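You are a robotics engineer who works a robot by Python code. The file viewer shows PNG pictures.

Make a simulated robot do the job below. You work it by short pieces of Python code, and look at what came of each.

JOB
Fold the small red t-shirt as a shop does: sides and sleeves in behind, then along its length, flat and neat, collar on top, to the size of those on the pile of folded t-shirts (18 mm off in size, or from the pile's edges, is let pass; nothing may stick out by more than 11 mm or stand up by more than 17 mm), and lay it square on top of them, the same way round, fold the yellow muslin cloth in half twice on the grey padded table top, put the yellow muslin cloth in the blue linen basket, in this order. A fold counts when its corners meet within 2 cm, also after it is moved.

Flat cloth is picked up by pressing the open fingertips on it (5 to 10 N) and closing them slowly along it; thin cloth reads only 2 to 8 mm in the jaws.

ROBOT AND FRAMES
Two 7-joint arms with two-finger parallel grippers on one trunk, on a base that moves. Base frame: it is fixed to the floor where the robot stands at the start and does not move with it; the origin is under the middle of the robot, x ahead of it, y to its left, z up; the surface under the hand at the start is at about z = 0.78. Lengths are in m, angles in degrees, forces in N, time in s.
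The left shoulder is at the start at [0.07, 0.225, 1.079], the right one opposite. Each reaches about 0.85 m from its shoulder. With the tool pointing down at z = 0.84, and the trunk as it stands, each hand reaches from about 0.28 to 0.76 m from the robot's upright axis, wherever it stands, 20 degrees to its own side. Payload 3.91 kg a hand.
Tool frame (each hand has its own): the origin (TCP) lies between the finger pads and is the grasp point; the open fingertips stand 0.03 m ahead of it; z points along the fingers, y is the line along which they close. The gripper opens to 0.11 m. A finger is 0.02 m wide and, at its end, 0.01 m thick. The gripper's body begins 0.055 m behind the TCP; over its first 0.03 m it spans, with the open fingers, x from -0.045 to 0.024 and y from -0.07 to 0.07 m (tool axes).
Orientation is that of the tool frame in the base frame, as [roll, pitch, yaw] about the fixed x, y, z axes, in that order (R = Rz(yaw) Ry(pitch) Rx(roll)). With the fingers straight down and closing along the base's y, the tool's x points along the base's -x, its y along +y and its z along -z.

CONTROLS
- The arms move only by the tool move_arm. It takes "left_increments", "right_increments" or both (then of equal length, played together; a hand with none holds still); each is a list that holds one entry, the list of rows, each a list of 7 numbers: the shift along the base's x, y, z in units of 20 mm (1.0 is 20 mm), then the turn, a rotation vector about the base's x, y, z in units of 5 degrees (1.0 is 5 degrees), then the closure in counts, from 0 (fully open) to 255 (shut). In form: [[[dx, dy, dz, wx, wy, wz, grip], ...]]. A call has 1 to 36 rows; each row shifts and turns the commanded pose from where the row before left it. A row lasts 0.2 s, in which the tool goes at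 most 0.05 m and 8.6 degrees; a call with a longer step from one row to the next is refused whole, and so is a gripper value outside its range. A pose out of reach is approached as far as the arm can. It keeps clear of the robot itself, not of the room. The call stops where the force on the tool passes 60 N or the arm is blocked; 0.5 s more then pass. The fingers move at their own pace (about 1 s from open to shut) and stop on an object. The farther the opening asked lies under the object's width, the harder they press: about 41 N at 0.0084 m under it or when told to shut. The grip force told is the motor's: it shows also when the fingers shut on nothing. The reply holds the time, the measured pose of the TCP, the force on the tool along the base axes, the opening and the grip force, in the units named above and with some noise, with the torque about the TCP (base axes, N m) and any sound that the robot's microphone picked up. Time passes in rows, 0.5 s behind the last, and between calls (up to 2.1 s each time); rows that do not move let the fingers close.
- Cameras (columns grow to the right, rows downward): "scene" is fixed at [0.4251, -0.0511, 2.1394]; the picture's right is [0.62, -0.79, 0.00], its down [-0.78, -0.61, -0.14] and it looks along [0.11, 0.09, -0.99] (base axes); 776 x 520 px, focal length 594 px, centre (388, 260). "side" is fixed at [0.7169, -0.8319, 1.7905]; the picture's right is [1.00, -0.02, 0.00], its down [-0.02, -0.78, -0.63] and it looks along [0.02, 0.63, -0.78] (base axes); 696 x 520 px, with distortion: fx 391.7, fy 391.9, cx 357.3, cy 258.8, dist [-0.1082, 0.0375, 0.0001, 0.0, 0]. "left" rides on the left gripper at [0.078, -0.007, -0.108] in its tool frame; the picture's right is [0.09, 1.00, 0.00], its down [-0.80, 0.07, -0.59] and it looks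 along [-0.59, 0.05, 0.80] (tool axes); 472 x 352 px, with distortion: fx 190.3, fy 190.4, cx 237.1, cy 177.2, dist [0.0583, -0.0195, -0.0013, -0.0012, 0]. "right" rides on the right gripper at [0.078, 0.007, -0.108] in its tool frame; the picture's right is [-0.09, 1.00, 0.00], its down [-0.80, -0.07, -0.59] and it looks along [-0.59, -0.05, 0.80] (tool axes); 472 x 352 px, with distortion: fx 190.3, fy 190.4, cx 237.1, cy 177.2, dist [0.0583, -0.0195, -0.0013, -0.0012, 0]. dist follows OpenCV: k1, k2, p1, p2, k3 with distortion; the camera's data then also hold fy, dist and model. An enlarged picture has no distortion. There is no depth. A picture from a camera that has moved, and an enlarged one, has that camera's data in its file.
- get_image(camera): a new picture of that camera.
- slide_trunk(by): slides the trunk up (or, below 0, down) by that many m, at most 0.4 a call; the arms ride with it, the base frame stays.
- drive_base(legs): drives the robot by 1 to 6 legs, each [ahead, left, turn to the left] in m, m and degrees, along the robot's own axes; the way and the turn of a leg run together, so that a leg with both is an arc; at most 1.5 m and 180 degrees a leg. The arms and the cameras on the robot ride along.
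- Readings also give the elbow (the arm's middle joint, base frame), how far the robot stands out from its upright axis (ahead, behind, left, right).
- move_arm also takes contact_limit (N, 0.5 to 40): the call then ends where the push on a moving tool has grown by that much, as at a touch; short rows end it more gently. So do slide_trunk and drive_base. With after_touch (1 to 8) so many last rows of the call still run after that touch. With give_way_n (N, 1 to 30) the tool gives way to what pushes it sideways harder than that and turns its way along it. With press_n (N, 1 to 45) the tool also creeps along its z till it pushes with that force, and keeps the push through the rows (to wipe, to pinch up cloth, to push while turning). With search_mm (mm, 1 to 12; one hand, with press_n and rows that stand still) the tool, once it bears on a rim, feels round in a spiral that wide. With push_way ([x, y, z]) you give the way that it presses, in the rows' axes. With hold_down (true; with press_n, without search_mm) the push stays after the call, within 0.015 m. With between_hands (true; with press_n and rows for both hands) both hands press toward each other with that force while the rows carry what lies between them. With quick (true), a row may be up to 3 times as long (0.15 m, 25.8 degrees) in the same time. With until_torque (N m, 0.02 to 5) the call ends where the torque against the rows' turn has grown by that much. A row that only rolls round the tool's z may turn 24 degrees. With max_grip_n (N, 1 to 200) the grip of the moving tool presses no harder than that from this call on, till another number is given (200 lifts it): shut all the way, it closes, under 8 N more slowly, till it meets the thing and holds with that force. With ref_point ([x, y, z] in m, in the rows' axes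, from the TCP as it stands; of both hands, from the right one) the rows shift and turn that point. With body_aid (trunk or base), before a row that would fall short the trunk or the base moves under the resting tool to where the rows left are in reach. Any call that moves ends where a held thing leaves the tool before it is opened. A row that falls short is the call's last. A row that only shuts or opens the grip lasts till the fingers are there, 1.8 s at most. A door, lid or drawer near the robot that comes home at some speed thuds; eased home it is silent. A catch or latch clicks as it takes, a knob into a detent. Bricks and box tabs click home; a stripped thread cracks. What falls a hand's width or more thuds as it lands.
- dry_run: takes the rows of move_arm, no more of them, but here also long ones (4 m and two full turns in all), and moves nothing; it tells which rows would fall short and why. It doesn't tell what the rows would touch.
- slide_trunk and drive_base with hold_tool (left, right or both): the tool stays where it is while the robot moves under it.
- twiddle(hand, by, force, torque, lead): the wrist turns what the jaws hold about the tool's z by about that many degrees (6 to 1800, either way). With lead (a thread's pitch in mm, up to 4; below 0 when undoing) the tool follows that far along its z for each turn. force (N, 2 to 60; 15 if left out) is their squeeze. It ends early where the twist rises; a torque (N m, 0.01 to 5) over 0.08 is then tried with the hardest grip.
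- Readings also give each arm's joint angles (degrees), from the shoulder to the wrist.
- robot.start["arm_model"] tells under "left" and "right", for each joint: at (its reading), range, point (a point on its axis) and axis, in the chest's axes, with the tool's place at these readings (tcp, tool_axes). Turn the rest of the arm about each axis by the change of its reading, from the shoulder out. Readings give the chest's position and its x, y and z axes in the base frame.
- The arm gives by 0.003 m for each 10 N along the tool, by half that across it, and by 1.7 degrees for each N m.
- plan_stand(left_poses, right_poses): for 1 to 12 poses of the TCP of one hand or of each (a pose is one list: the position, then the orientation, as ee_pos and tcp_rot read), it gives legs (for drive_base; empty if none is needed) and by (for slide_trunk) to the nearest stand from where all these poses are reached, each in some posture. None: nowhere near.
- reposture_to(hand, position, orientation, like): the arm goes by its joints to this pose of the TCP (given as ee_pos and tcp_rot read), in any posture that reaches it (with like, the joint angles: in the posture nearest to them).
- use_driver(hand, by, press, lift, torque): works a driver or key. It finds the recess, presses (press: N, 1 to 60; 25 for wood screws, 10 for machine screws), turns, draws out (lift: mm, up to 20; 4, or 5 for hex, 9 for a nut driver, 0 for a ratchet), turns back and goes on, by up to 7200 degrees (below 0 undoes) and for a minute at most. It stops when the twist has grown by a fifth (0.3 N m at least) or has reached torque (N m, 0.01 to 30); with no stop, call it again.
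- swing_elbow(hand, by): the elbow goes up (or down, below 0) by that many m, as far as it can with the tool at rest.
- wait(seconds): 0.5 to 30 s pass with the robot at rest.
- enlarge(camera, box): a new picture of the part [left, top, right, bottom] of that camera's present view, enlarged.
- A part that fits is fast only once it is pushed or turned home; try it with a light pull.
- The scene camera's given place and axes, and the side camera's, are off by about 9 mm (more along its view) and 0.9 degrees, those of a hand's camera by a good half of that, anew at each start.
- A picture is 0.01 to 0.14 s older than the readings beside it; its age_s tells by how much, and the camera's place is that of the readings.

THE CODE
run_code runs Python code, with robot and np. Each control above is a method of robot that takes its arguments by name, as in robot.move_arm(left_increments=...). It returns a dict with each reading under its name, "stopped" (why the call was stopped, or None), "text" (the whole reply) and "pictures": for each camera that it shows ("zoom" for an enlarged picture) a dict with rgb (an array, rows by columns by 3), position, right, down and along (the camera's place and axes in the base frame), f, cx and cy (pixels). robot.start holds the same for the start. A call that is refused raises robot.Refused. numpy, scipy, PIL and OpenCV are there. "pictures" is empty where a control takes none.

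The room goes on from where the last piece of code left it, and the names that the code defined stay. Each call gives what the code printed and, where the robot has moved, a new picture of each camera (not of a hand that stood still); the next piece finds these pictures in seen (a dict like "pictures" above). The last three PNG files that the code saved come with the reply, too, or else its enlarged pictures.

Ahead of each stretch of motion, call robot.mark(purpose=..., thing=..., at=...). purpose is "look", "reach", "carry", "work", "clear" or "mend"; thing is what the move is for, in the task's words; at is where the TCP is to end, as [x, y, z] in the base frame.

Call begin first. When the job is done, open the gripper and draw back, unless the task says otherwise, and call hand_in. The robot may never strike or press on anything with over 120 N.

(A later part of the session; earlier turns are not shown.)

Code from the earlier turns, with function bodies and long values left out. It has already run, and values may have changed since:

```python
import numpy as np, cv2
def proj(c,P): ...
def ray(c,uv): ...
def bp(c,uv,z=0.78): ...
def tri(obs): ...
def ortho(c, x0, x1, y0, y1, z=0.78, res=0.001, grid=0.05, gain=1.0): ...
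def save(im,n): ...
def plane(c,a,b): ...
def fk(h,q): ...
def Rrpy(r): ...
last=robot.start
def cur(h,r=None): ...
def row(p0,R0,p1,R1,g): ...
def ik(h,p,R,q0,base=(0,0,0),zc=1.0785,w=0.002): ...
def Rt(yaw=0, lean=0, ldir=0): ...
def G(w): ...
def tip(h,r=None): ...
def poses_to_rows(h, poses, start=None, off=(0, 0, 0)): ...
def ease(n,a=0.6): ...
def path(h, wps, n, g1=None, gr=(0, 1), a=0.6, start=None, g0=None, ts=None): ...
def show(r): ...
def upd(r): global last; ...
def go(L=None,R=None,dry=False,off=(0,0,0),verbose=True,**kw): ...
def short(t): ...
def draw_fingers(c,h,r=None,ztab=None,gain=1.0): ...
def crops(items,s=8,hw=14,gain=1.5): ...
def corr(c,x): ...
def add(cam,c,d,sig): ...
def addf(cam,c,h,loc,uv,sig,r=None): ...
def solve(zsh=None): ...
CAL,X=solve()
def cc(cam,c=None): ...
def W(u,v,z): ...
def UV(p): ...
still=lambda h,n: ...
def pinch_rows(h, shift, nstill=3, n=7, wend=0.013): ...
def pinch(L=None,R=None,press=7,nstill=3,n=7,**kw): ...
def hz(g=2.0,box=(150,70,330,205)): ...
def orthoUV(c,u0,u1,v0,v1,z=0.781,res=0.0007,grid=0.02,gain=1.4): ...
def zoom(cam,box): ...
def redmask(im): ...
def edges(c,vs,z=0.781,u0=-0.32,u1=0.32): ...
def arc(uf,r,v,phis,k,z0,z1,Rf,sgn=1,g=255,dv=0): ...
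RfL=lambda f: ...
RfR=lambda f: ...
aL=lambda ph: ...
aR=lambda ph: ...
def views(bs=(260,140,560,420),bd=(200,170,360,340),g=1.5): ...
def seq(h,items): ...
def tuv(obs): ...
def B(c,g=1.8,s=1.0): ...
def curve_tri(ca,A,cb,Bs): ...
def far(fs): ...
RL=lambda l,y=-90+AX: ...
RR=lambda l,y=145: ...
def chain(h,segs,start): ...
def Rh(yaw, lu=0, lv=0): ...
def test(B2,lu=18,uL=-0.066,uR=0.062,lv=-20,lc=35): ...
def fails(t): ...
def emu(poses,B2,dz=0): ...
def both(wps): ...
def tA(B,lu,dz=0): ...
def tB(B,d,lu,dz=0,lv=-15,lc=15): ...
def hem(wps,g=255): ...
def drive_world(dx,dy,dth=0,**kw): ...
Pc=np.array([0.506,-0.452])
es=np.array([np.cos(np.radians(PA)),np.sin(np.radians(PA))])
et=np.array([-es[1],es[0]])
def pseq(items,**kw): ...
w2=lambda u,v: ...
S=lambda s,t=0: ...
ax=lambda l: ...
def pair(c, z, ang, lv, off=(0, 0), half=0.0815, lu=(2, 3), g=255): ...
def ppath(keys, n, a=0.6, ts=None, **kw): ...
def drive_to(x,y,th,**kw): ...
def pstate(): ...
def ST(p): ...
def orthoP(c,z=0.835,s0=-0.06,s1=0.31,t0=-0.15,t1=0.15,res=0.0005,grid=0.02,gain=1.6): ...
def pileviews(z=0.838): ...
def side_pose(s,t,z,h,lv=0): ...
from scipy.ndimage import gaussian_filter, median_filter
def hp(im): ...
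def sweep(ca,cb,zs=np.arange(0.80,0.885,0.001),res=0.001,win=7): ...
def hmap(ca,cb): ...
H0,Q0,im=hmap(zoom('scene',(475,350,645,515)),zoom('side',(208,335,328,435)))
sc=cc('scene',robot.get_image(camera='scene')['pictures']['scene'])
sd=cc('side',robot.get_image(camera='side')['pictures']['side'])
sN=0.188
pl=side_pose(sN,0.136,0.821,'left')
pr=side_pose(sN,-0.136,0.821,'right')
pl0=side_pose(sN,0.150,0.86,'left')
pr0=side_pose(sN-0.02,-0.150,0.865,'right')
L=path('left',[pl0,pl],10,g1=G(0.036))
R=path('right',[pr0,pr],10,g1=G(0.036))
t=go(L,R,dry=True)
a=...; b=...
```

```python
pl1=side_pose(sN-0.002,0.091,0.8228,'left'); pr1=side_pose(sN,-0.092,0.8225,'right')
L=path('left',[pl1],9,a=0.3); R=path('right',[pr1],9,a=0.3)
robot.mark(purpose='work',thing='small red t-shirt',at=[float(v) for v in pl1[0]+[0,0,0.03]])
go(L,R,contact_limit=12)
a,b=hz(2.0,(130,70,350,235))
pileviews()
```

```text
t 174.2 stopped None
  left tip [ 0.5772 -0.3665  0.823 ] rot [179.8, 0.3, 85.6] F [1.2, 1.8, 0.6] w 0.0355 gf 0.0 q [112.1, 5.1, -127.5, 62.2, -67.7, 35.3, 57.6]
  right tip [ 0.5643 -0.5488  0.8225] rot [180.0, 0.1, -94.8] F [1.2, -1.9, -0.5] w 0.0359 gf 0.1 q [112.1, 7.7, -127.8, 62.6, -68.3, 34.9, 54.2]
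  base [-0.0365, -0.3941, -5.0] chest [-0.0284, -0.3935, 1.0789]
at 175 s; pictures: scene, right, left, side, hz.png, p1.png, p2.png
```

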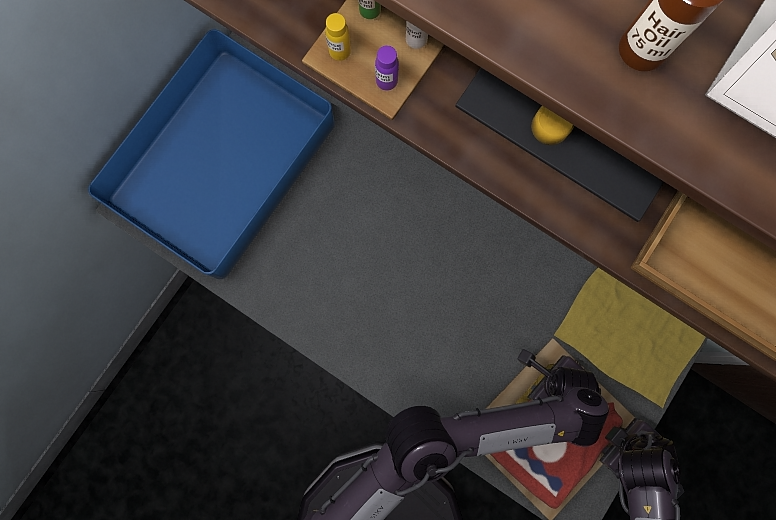

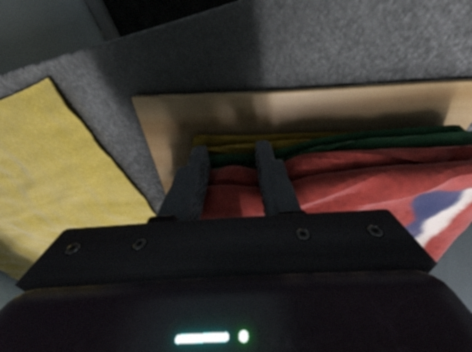

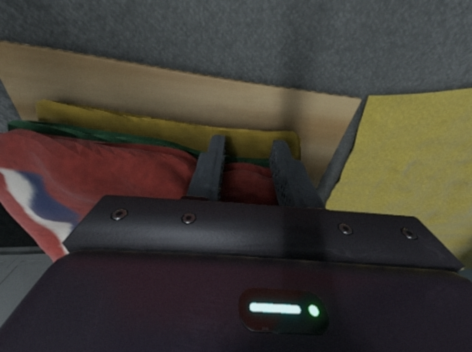

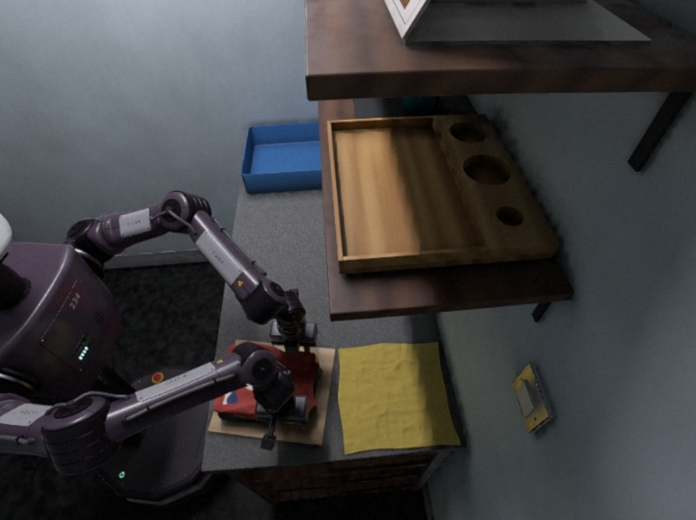

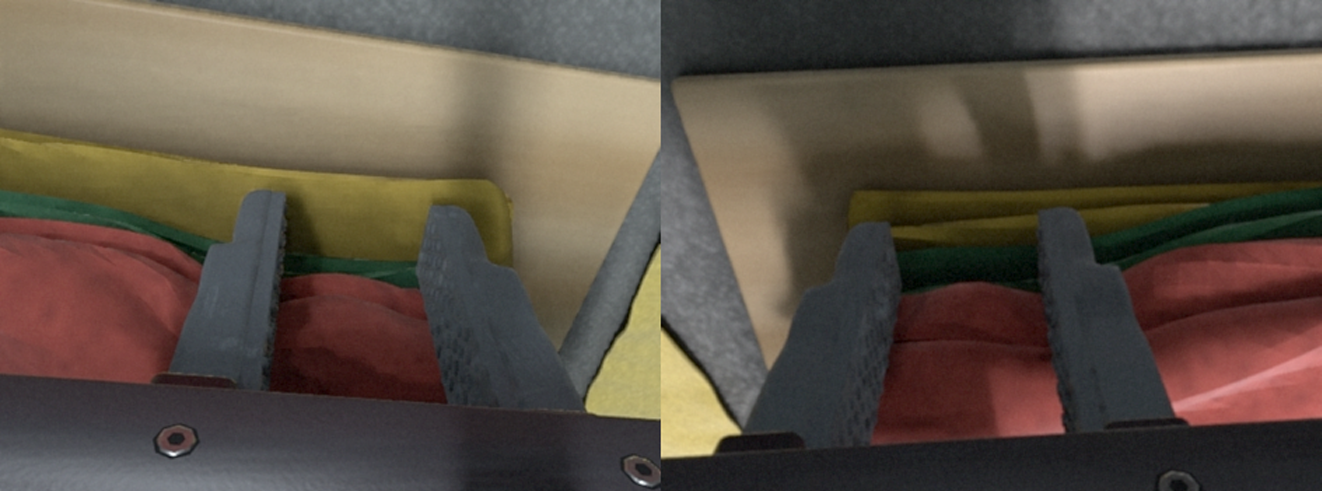

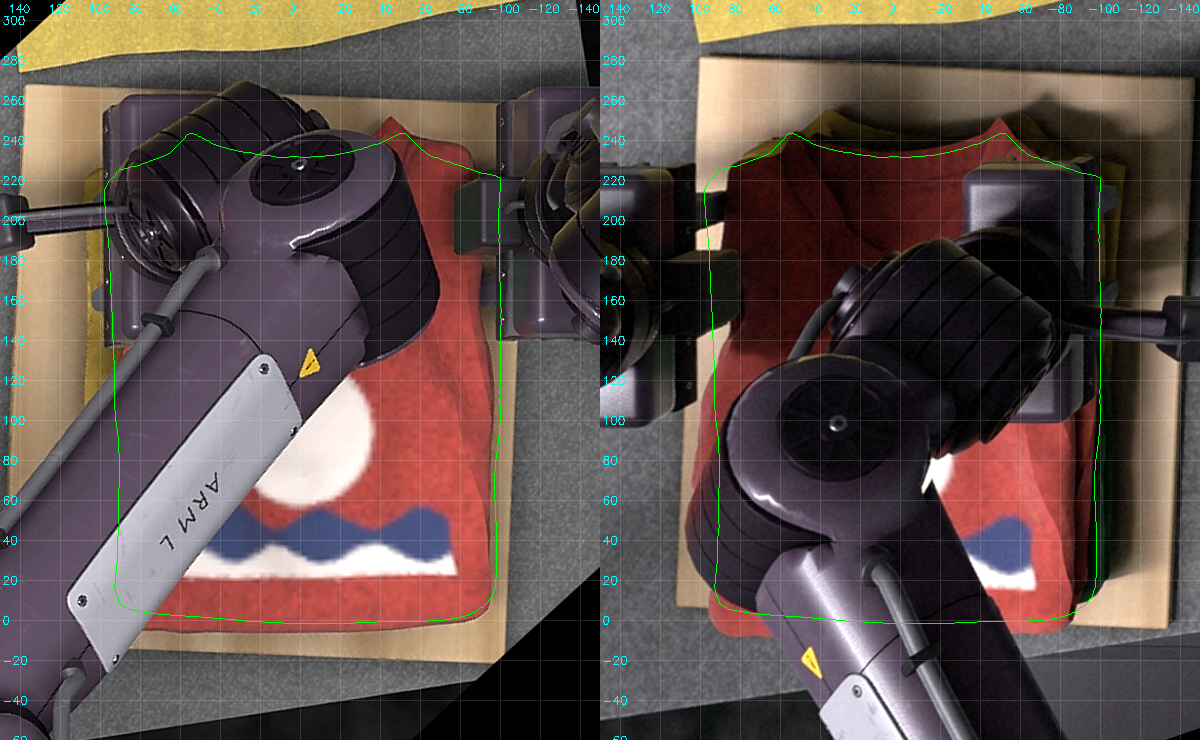

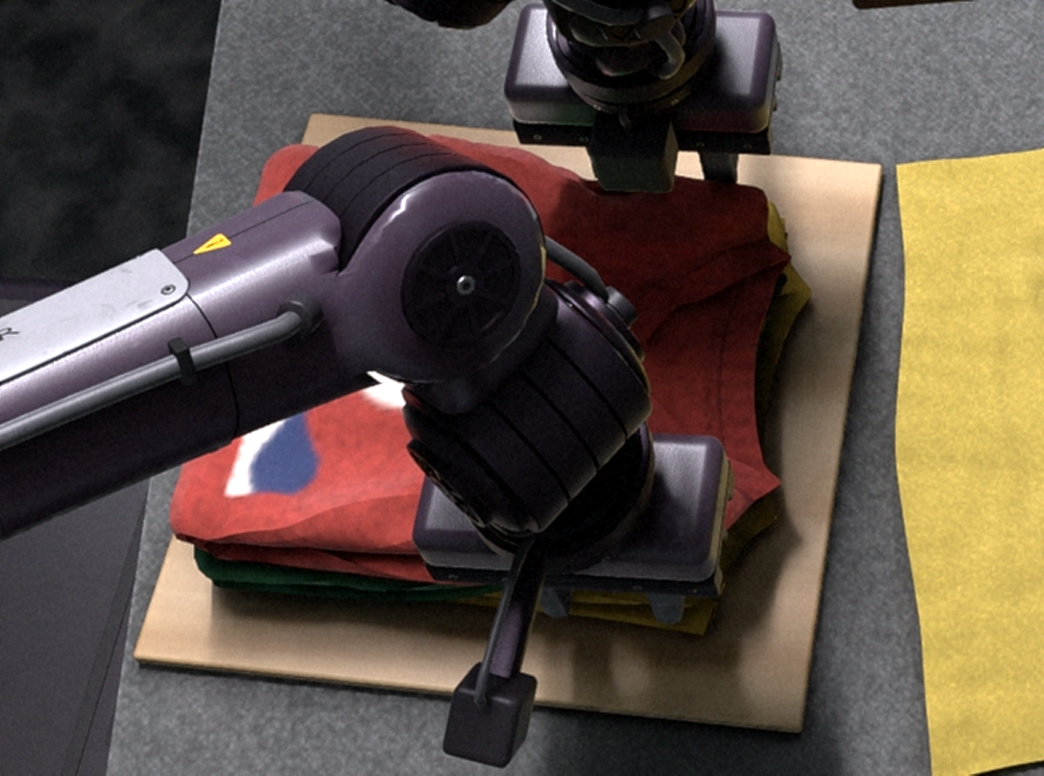

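```python
L=path('left',[side_pose(sN,0.125,0.824,'left'),side_pose(sN,0.235,0.885,'left')],9,g1=G(0.03))
R=path('right',[side_pose(sN,-0.125,0.824,'right'),side_pose(sN,-0.235,0.885,'right')],9,g1=G(0.03))
t=go(L,R,dry=True); print(short(t))
if not fails(t):
    robot.mark(purpose='clear',thing='small red t-shirt',at=[float(v) for v in L[-1][0]+[0,0,0.03]])
    go(L,R)
    H1,Q1,im=hmap(zoom('scene',(475,350,645,515)),zoom('side',(208,335,328,435)))
    save(im,'hm.png')
    sp,dp=pileviews()
```

```text
OK
t 180.1 stopped None
  left tip [ 0.5923 -0.2232  0.8844] rot [179.8, -0.3, 85.0] F [1.0, -0.3, -2.8] w 0.0304 gf 0.1 q [122.6, 19.7, -135.4, 67.5, -71.2, 40.0, 42.3]
  right tip [ 0.5524 -0.6923  0.8851] rot [179.9, 0.2, -94.8] F [0.3, 1.0, -1.2] w 0.03 gf 0.0 q [122.5, 21.7, -136.3, 66.2, -71.9, 40.4, 38.5]
  base [-0.0365, -0.3941, -5.0] chest [-0.0284, -0.3934, 1.078]
   s\t   100    80    60    40    20     0   -20   -40   -60   -80  -100
  240      .   853     .     .     .   801   803   806   884   884   803
  220      .   804     .   838   836     .   843     .   841     .   865
  200      .     .   830   821   837   845     .   839   849     .   866
  180      .   879   863   851     .   845     .   849   850   804   866
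  160    823     .   863   852   847   848   857   859   851     .   866
  140    853     .   866     .   852   859   857   859   855   844   844
  120    834     .   865   854   852   859   853   855   858   857   844
  100    854     .   862   850   850   847   853   854   805     .     .
   80    856   863   861   849   849   848   850   851     .     .   873
   60    839   854   855   852   848   849   847   848     .   869   825
   40    857   852   856   857   847   845   848   851     .     .     .
   20    884   852   854   856   853   850   852   854     .     .     .
    0      .     .   851   859   860   861   853     .     .     .     .
at 180 s; pictures: scene, right, left, side, hm.png, p1.png, p2.png
```

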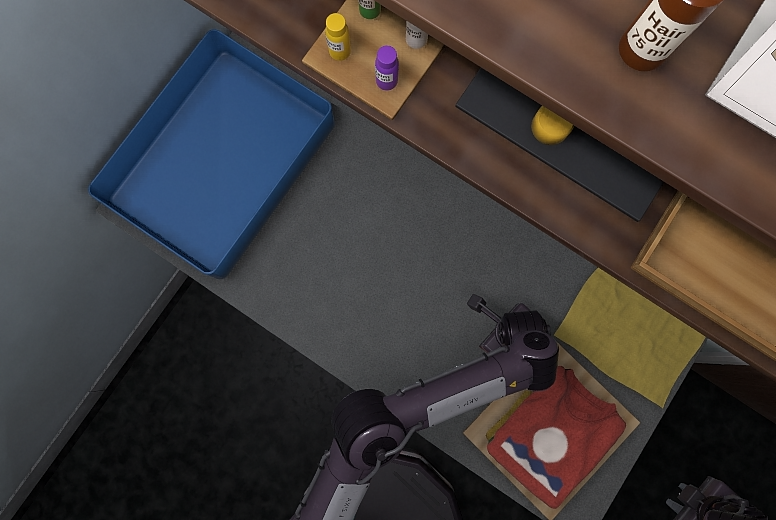

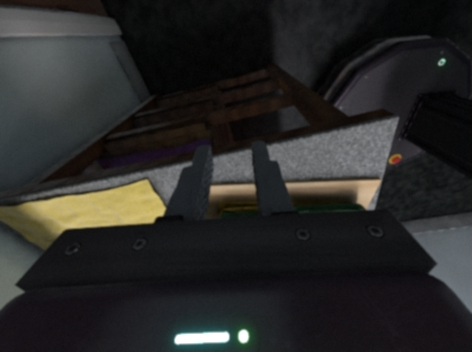

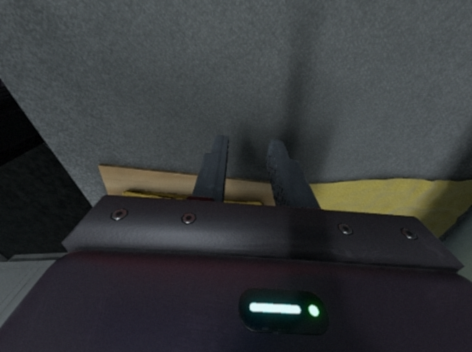

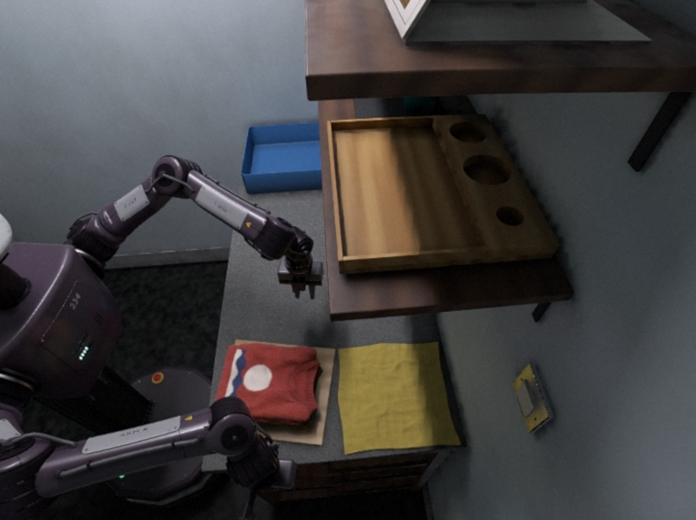

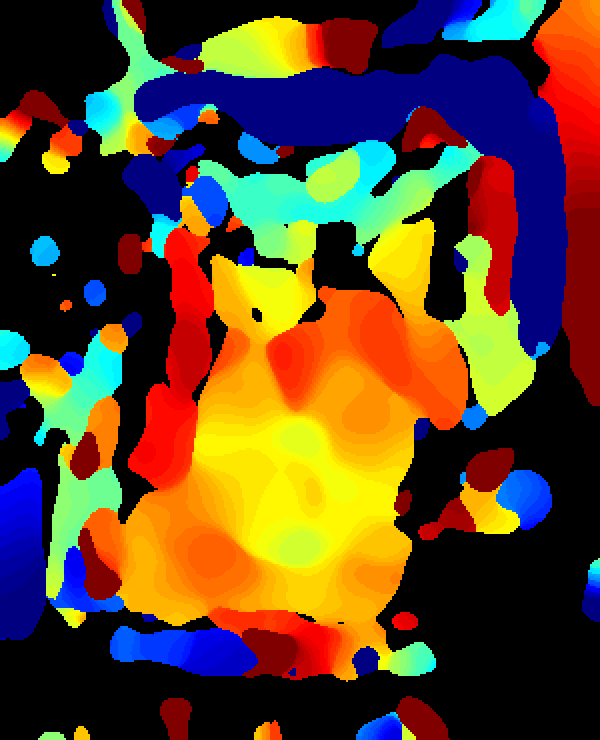

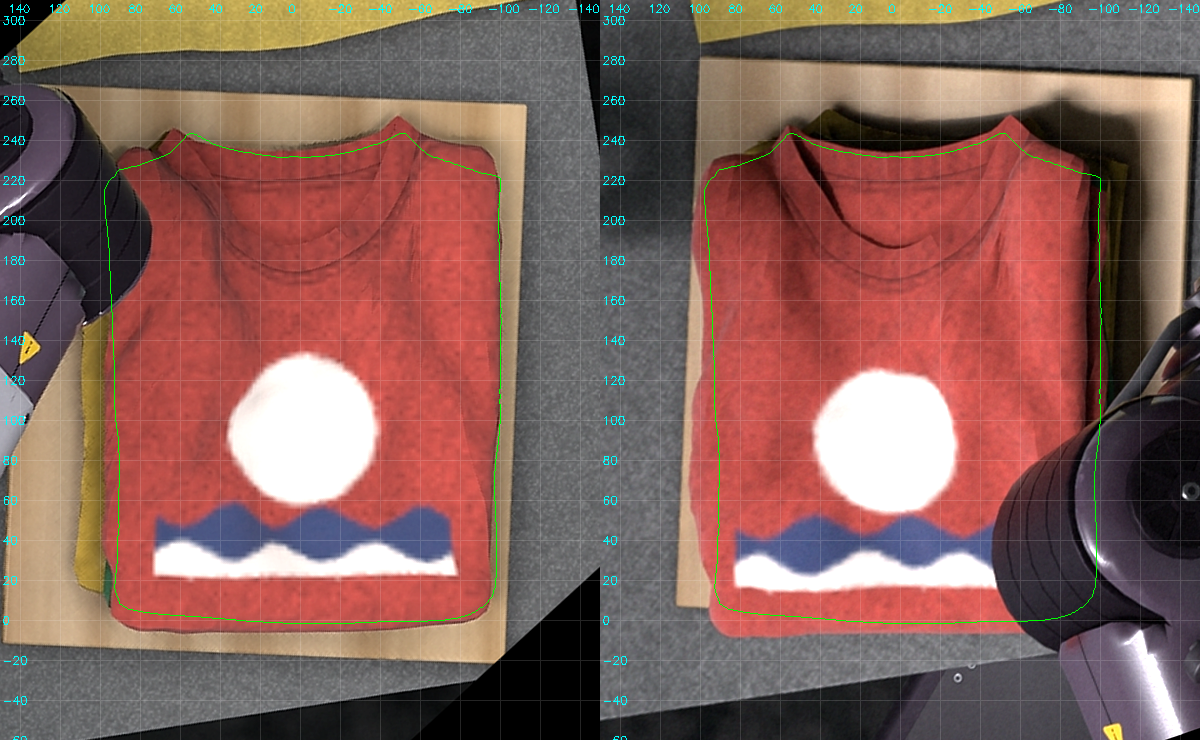

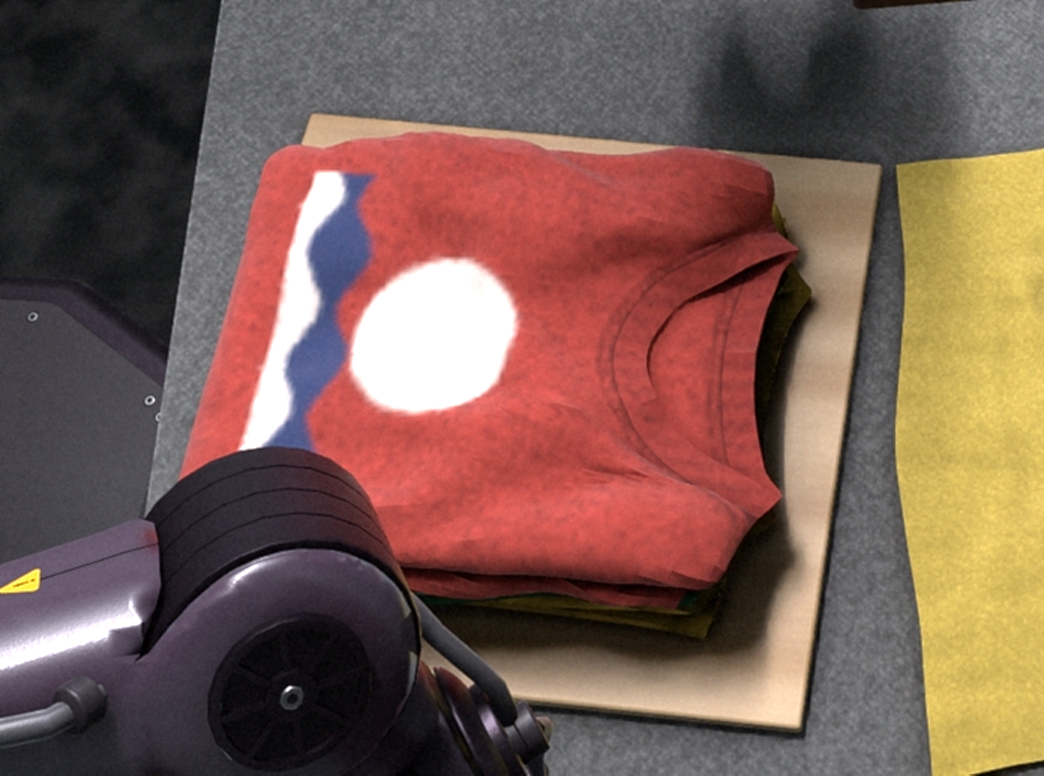

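```python
def zavg(cam,box,n=6):
    cs=[zoom(cam,box) for _ in range(n)]
    c=dict(cs[0]); c['rgb']=np.mean([k['rgb'].astype(np.float32) for k in cs],0); return c
def warp(c,Hm,res=0.001,s1=0.31,t1=0.15):
    ss=s1-res*np.arange(Hm.shape[0]); ts=t1-res*np.arange(Hm.shape[1]); A,T=np.meshgrid(ss,ts,indexing='ij')
    XY=Pc+(A.ravel()[:,None]-0.122)*es+T.ravel()[:,None]*et
    uv=np.nan_to_num(proj(c,np.c_[XY,Hm.ravel()]),nan=-10).astype(np.float32)
    return cv2.remap(np.ascontiguousarray(c['rgb'].astype(np.float32)),uv[:,0].reshape(A.shape),uv[:,1].reshape(A.shape),cv2.INTER_LINEAR)
def hp2(im):
    g=np.log(im.sum(2)+10); g=gaussian_filter(g,0.7)-gaussian_filter(g,3.0)
    return g/np.sqrt(gaussian_filter(g*g,3)+1e-5)
def fine(ca,cb,H=None):
    H=np.full((370,300),0.85) if H is None else H.copy()
    A,T=np.meshgrid(0.31-0.001*np.arange(370),0.15-0.001*np.arange(300),indexing='ij')
    M=(A>0.0)&(A<0.235)&(abs(T)<0.092)
    for rng,win,sm in ((0.02,6,7),(0.012,5,5),(0.008,4,4),(0.005,4,3),(0.004,4,2.5)):
        ds=np.arange(-rng,rng+1e-6,0.001); C=[]
        for d in ds:
            a=hp2(warp(ca,H+d)); b=hp2(warp(cb,H+d))
            C.append(gaussian_filter(a*b,win)/np.sqrt(gaussian_filter(a*a,win)*gaussian_filter(b*b,win)))
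        C=gaussian_filter(np.array(C),(0.7,0,0)); Q=C.max(0); Hn=H+ds[C.argmax(0)]
        w=np.clip(Q-0.25,1e-4,1)**3*(M+1e-4)
        H=gaussian_filter(Hn*w,sm)/gaussian_filter(w,sm)
    return H,Q,M
ca=zavg('scene',(475,350,645,515)); cb=zavg('side',(208,335,328,435))
Hf,Qf,Mf=fine(ca,cb)
def prn(H,Q):
    print('   s\\t '+' '.join('%4d'%t for t in range(90,-91,-10)))
    for s in range(230,-1,-10):
        print('%5d  '%s+' '.join(('%4d'%round(H[310-s,150-t]*1000) if Q[310-s,150-t]>0.35 else '   .') for t in range(90,-91,-10)))
prn(Hf,Qf); ok=Mf&(Qf>0.35); print(np.percentile(Hf[ok],[10,50,75,90,99,100]))
im=cv2.applyColorMap(np.clip((Hf-0.83)/0.04*255,0,255).astype(np.uint8),cv2.COLORMAP_JET)[...,::-1].copy(); im[~ok]=0
save(cv2.resize(np.hstack([im,np.clip(warp(ca,Hf)*1.6,0,255).astype(np.uint8),np.clip(warp(cb,Hf)*1.8,0,255).astype(np.uint8)]),None,fx=2,fy=2),'hm.png')
```

```text
code76:20: RuntimeWarning: invalid value encountered in divide
  C.append(gaussian_filter(a*b,win)/np.sqrt(gaussian_filter(a*a,win)*gaussian_filter(b*b,win)))
   s\t   90   80   70   60   50   40   30   20   10    0  -10  -20  -30  -40  -50  -60  -70  -80  -90
Traceback (most recent call last):
  File "code76", line 31, in <module>
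    prn(Hf,Qf); ok=Mf&(Qf>0.35); print(np.percentile(Hf[ok],[10,50,75,90,99,100]))
    ~~~^^^^^^^
  File "code76", line 30, in prn
    print('%5d  '%s+' '.join(('%4d'%round(H[310-s,150-t]*1000) if Q[310-s,150-t]>0.35 else '   .') for t in range(90,-91,-10)))
                    ~~~~~~~~^^^^^^^^^^^^^^^^^^^^^^^^^^^^^^^^^^^^^^^^^^^^^^^^^^^^^^^^^^^^^^^^^^^^^^^^^^^^^^^^^^^^^^^^^^^^^^^^^^
  File "code76", line 30, in <genexpr>
    print('%5d  '%s+' '.join(('%4d'%round(H[310-s,150-t]*1000) if Q[310-s,150-t]>0.35 else '   .') for t in range(90,-91,-10)))
                                    ~~~~~^^^^^^^^^^^^^^^^^^^^^
ValueError: cannot convert float NaN to integer
at 180 s; pictures: 443_zoom.png, 444_zoom.png, 445_zoom.png
```

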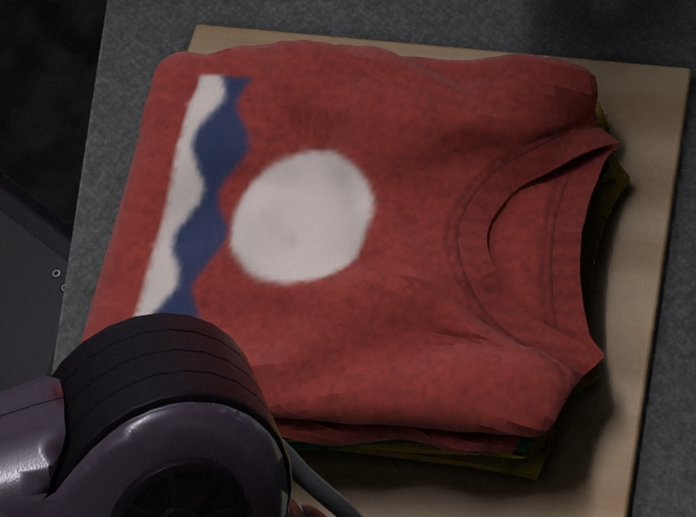

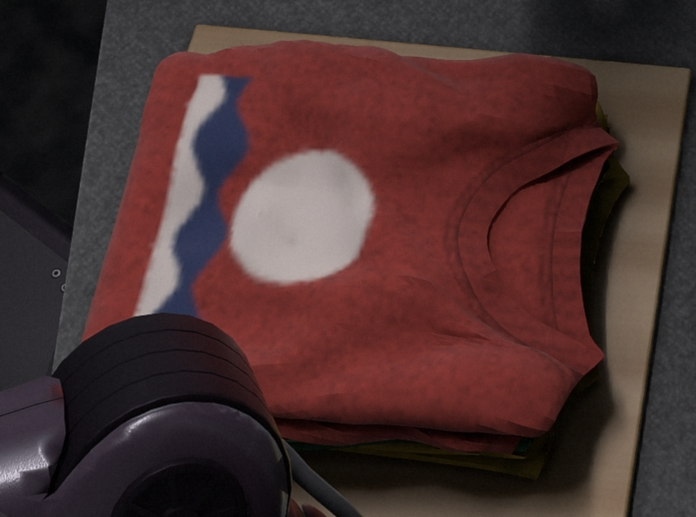

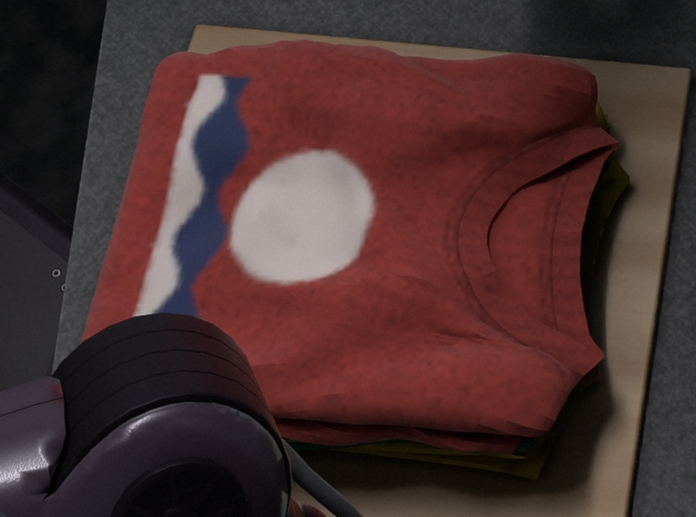

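```python
def fine(ca,cb,H=None):
    H=np.full((370,300),0.851) if H is None else H.copy()
    A,T=np.meshgrid(0.31-0.001*np.arange(370),0.15-0.001*np.arange(300),indexing='ij')
    M=(A>0.0)&(A<0.235)&(abs(T)<0.092)
    for rng,win,sm in ((0.018,6,6),(0.012,5,5),(0.008,4,4),(0.005,4,3),(0.004,4,2.5)):
        ds=np.arange(-rng,rng+1e-6,0.001); C=[]
        for d in ds:
            wa=warp(ca,H+d); wb=warp(cb,H+d)
            m=((wa[...,0]>1.5*wa[...,1])|(wa.sum(2)>400)|(wa[...,2]>1.5*wa[...,0]))&((wb[...,0]>1.5*wb[...,1])|(wb.sum(2)>350)|(wb[...,2]>1.5*wb[...,0]))
            a=hp2(wa); b=hp2(wb)
            C.append(gaussian_filter(a*b*m,win)/np.sqrt(gaussian_filter(a*a,win)*gaussian_filter(b*b,win)+1e-9))
        C=gaussian_filter(np.nan_to_num(np.array(C)),(0.7,0,0)); Q=C.max(0); Hn=H+ds[C.argmax(0)]
        w=np.clip(Q-0.25,1e-2,1)**3*(M+1e-4)
        H=gaussian_filter(Hn*w,sm)/gaussian_filter(w,sm)
    return H,Q,M
def finemap(ca,cb):
    Hf,Qf,Mf=fine(ca,cb); prn(Hf,Qf); ok=Mf&(Qf>0.35); print(np.percentile(Hf[ok],[10,50,75,90,99,100]))
    im=cv2.applyColorMap(np.clip((Hf-0.83)/0.04*255,0,255).astype(np.uint8),cv2.COLORMAP_JET)[...,::-1].copy(); im[~ok]=0
    save(cv2.resize(np.hstack([im,np.clip(warp(ca,Hf)*1.6,0,255).astype(np.uint8),np.clip(warp(cb,Hf)*1.8,0,255).astype(np.uint8)]),None,fx=2,fy=2),'hm.png')
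    return Hf,Qf
Hf,Qf=finemap(ca,cb)
```

```text
s\t   90   80   70   60   50   40   30   20   10    0  -10  -20  -30  -40  -50  -60  -70  -80  -90
  230     .  855  840  839  837    .    .    .    .    .    .  844  841  831  834  837  833  836    .
  220     .  859    .  845  842  839  835  837  839  841  843  844  843  832  839  841    .    .    .
  210     .    .    .  852  850  840  835  835  835  836  839  834  834  837  840    .    .    .  842
  200     .    .    .  859  854  845  835  835  834  833  834    .  836  838  844  851  848  849  842
  190     .    .  861  863  858  847  840  839  841  846    .    .  832  843  848  850    .  845  844
  180     .    .  862  864  860  849  846  844  848  853  856    .  841  850  848  849    .    .  844
  170     .    .    .  865  862  852  848  847  847  852  857    .    .    .  848    .    .  848  846
  160     .    .  860  864  863  854  850  847  846  855    .  857  858  859  852    .  845    .  845
  150     .  860  862  866  866  860  854    .    .    .  855  857  859  859  855    .    .    .  846
  140   857  860  865  867  866  860  855    .  863  860  858  857  859  860  858  854  855    .  845
  130     .    .  864  866  866    .  854  852  861  860  857  854    .  860  860  856  856    .  845
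  120     .    .  862  867  866  859  854  850  858  861  855  852  854  858    .    .  857  853  847
  110     .  860  862  866  859  854  853  849  853  857  854  852  853  855    .  858  858  857  847
  100     .  860  862  862  855  850  848  846  844  845  844  851  853  855  853  855  858  858  848
   90     .  862  862  861  853  849  846  845  845  845  846  850  852  853  851  853  858    .    .
   80     .  863  862  860  854  849  848  846  846  845  843  848  850  850  850    .    .    .    .
   70   862  862  861  858  854  852  849  848  850  851  848  844  847  848  849    .    .  845    .
   60     .  858  856  855  854  852  850  848  849  851  851  846  847  846  847    .    .    .    .
   50     .  853  854  855  855  855  851  847  845  845  846  848  849  848  847    .    .    .    .
   40     .  852  854  855  857  857  852  848  845  843  844  847  851  850    .    .    .    .    .
   30     .  852  853  855  857  857  856  853  849  846  848  853  854  853  854    .    .    .    .
   20     .  852  853  854  855  855  855  854  852  851  850  852  854  854  856    .    .    .    .
   10     .  852  852  853  852  852  852  852  850  850  850  851  852  852  852  859    .    .    .
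    0     .    .    .  850    .    .    .    .    .    .    .    .    .    .    .    .    .    .    .
[0.8395 0.8516 0.8562 0.861  0.8663 0.8675]
at 180 s; pictures: hm.png
```

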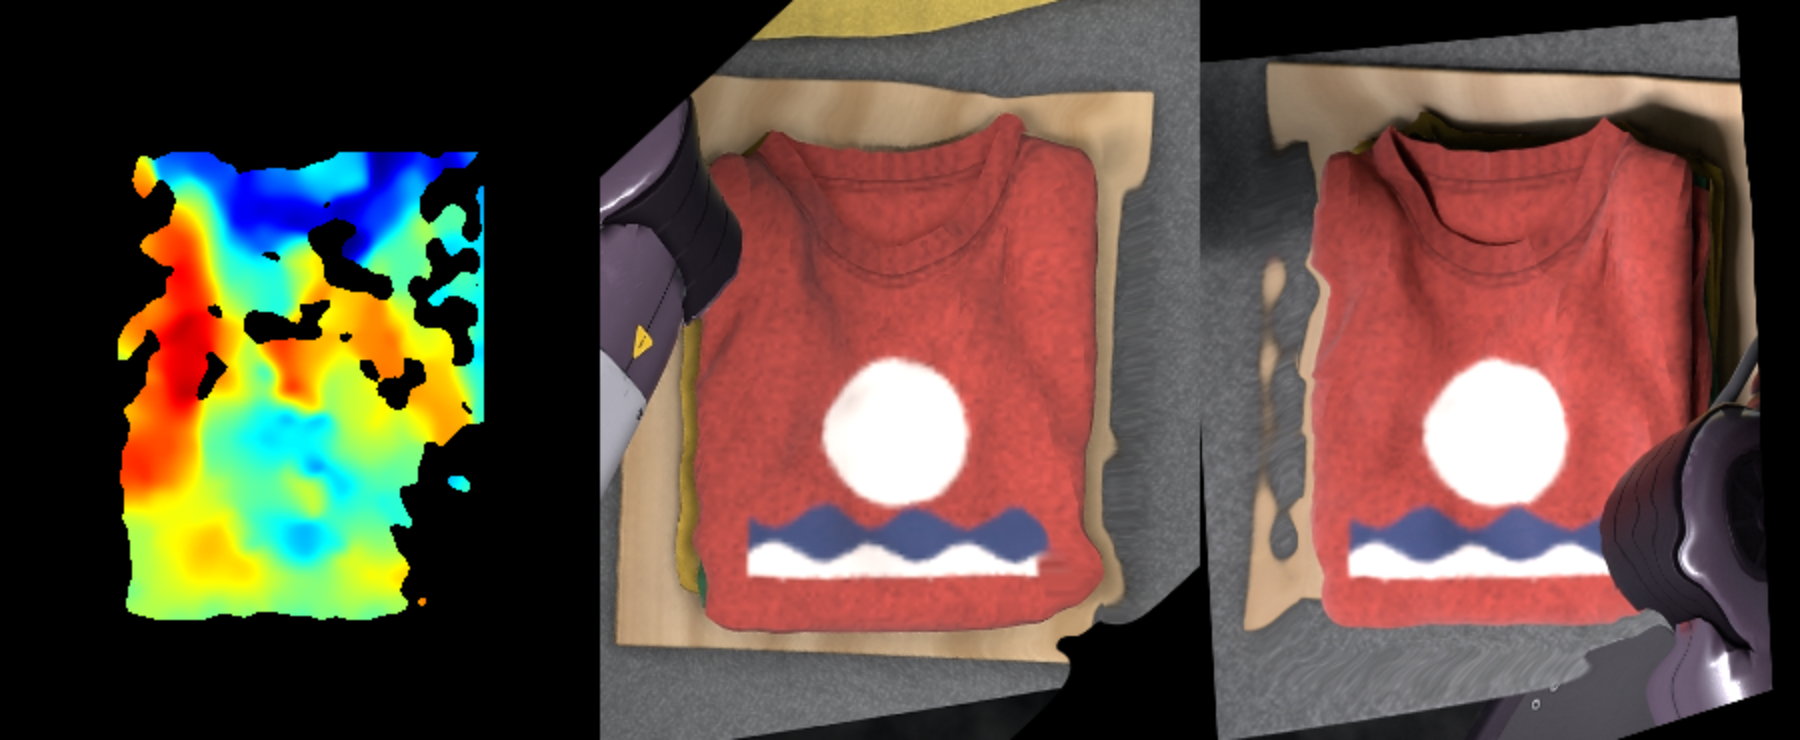

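```python
pa=side_pose(0.142,0.075,0.892,'left'); pb=side_pose(0.140,0.059,0.872,'left')
L=path('left',[side_pose(0.16,0.14,0.897,'left'),pa,pb],8,g1=G(0.036))
t=go(L,None,dry=True); print(short(t))
robot.mark(purpose='reach',thing='small red t-shirt',at=[float(v) for v in pb[0]+[0,0,0.03]])
go(L)
pc_=side_pose(0.140,0.059,0.832,'left')
robot.mark(purpose='work',thing='small red t-shirt',at=[float(v) for v in pc_[0]+[0,0,0.03]])
r=go(path('left',[pc_],8,a=0.2),contact_limit=7)
a=zoom('side',(208,335,328,435)); b=robot.get_image(camera='left')['pictures']['left']
save(B(a,1.8,1.3),'p2.png'); save(B(b,2,2),'h.png')
```

```text
OK
t 183.1 stopped None
  left tip [ 0.5283 -0.3948  0.8716] rot [-179.8, -0.2, 85.1] F [0.7, -1.2, -2.0] w 0.0367 gf 0.0 q [119.0, 6.5, -121.4, 72.9, -72.3, 35.4, 63.9]
  right tip [ 0.5516 -0.6924  0.885 ] rot [180.0, 0.3, -94.8] F [0.6, 1.3, -1.7] w 0.03 gf 0.1 q [122.5, 21.8, -136.2, 66.5, -71.9, 40.2, 38.6]
  base [-0.0365, -0.3941, -5.0] chest [-0.0287, -0.3943, 1.0786]
t 185.2 stopped None
  left tip [ 0.5293 -0.3952  0.8327] rot [180.0, 0.0, 85.5] F [2.7, -0.7, 1.1] w 0.0355 gf 0.0 q [115.2, 6.9, -122.4, 73.9, -68.7, 31.7, 66.3]
  right tip [ 0.5514 -0.6924  0.8849] rot [179.9, 0.3, -94.8] F [0.4, 1.5, -2.2] w 0.03 gf 0.0 q [122.5, 21.8, -136.2, 66.4, -71.9, 40.3, 38.6]
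  base [-0.0365, -0.3941, -5.0] chest [-0.029, -0.3943, 1.0779]
at 185 s; pictures: scene, left, side, p2.png, h.png
```

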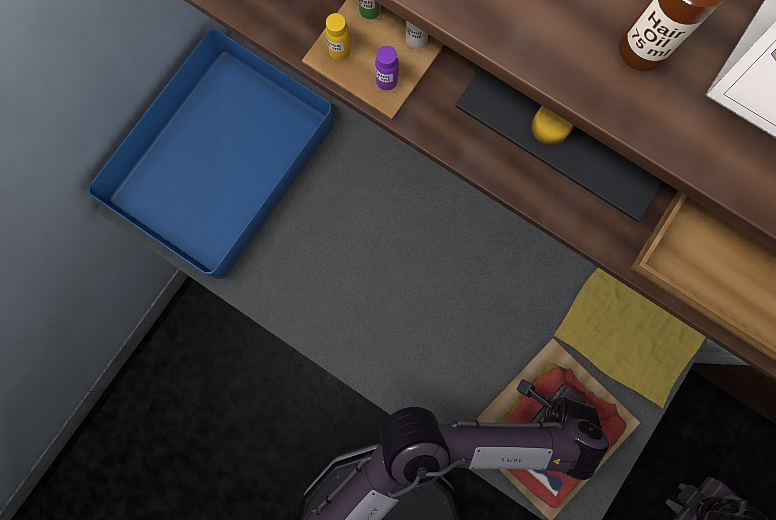

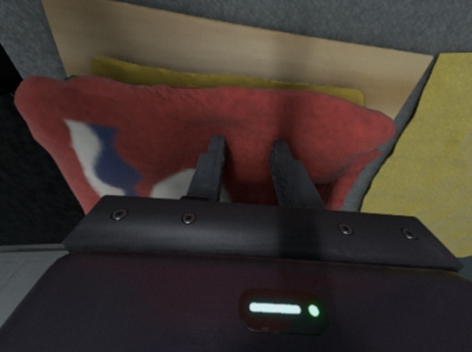

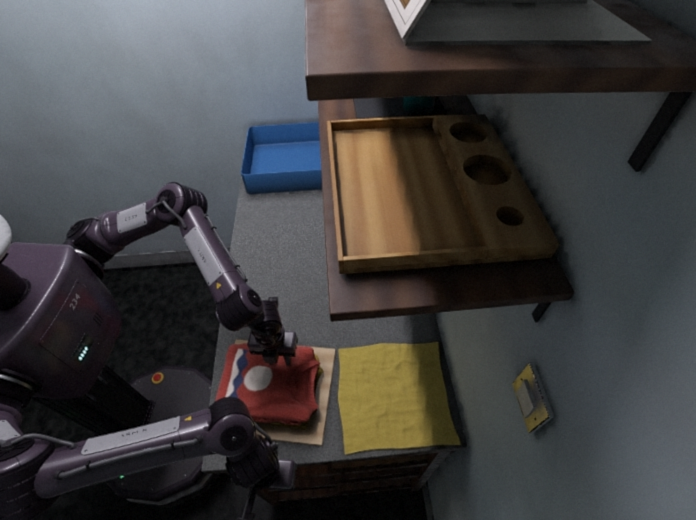

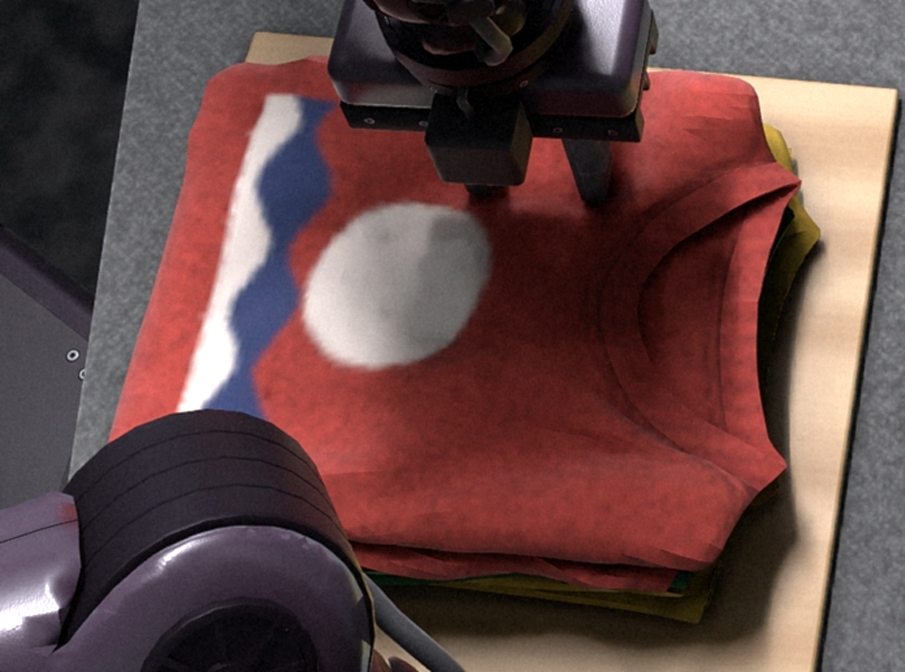

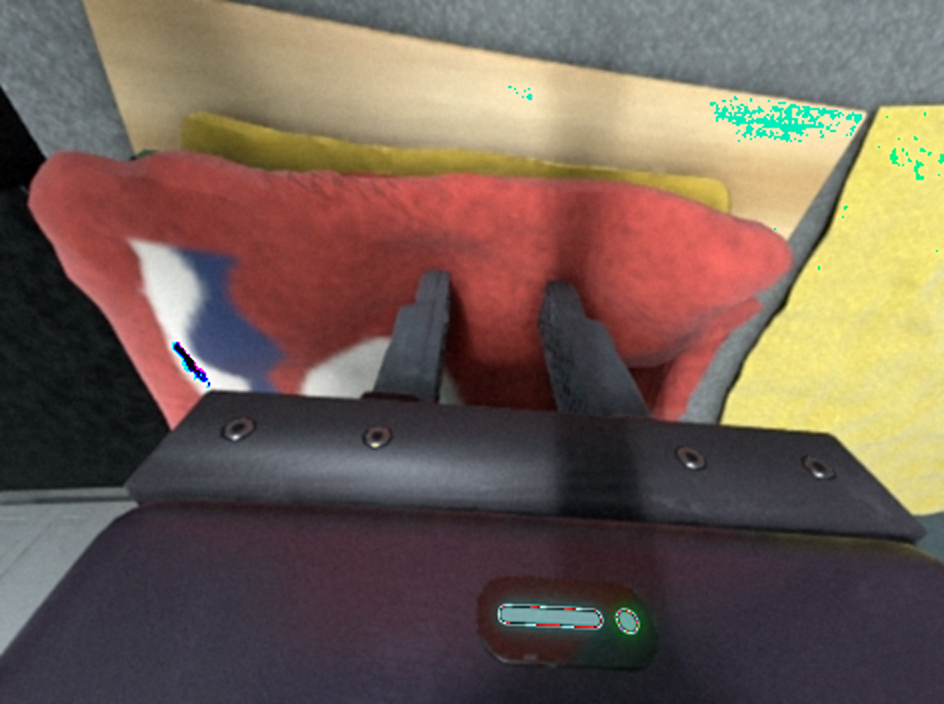

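```python
L=path('left',[side_pose(0.141,0.061,0.872,'left'),side_pose(0.16,0.12,0.893,'left'),side_pose(0.20,0.245,0.89,'left')],10,g1=G(0.03))
robot.mark(purpose='clear',thing='small red t-shirt',at=[float(v) for v in L[-1][0]+[0,0,0.03]])
go(L)
ca=zavg('scene',(475,350,645,515),4); cb=zavg('side',(208,335,328,435),4)
Hf2,Qf2=finemap(ca,cb)
sp,dp=pileviews()
```

```text
t 188.4 stopped None
  left tip [ 0.6041 -0.2145  0.8896] rot [-179.9, -0.1, 84.9] F [1.5, 1.1, -1.2] w 0.0324 gf 0.1 q [121.8, 17.8, -137.5, 62.4, -71.8, 43.1, 38.7]
  right tip [ 0.5516 -0.6919  0.8852] rot [179.9, 0.2, -94.8] F [-0.6, 0.2, -1.7] w 0.03 gf 0.1 q [122.6, 21.8, -136.2, 66.5, -71.9, 40.3, 38.6]
  base [-0.0365, -0.3941, -5.0] chest [-0.0285, -0.3936, 1.078]
   s\t   90   80   70   60   50   40   30   20   10    0  -10  -20  -30  -40  -50  -60  -70  -80  -90
  230     .    .    .  836  837    .    .    .    .    .  844  843  842  831  834  837  833  835    .
  220   868    .  841  843  839    .  835  837  840  840  843  844  843  832  838  845    .    .    .
  210   871    .    .  850  848    .  834  834  835  835  840  833  833  837  839    .    .    .  842
  200     .    .  855  853  850  847  833  834  835  836    .    .  836  838  843  850  848  848    .
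  190     .  854  854  853  851  847  842  838  843  849    .    .  832  844  848  850    .  844  844
  180     .  852  851    .  852  850  844  841    .  854  859    .  843  849  848  849    .    .  844
  170   847  847    .    .  848  848  844  844  846  855  862    .    .    .  848  850    .  848  846
  160     .    .  845  847  847  848  846  844  845  858  862  856  857  859  851    .    .    .  845
  150     .  847  847  850  850  852  849  847    .    .  854  856  858  859  856    .    .    .  846
  140   849  850  851  852  851  852  851  856  861  858  857  857  859  860  859  854  855    .  845
  130   848  850  849  849  848  853  852  856  861  857  856  855    .  860  859    .  856    .  844
  120   852  848  845  847  847  849  848  847  855  856  854  853  854    .    .    .  857  853  847
  110   851  847  847  847  846  847  847    .  845  847  850  852  853  854    .  854  858  857  847
  100     .  850  850  850  848  847  846  847  847  845  846  851  853  855  853  854  859  858  848
   90   853  854  856  856  853  849  846  844  845  844  846  850  852  852  852  851  859    .    .
   80     .  859  859  859  856  853  850  845  848  846  844  848  850  850  849  850    .    .    .
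   70     .  858  859  858  856  854  851  849  850  852  849  845  847  849  849    .    .  845    .
   60     .  855  856  856  855  854  850  848  849  851  852  846  847  847  847    .    .    .    .
   50     .  852  855  856  855  855  851  847  846  846  847  848  849  849  847    .    .    .    .
   40     .  853  856  857  858  857  852  848  846  843  844  846  851  851    .    .    .    .    .
   30     .  853  854  856  857  857  857  853  849  846  848  852  853  853  854    .    .    .    .
   20     .  852  854  855  855  855  855  854  851  850  850  852  854  854  856    .    .    .    .
   10     .  852  853  853  853  852  852  852  851  850  850  851  852  852  852    .    .    .    .
    0     .    .  851  851    .    .    .    .    .    .    .    .    .    .    .    .    .    .    .
[0.8403 0.8501 0.8538 0.857  0.8606 0.8726]
at 188 s; pictures: scene, left, side, hm.png, p1.png, p2.png
```

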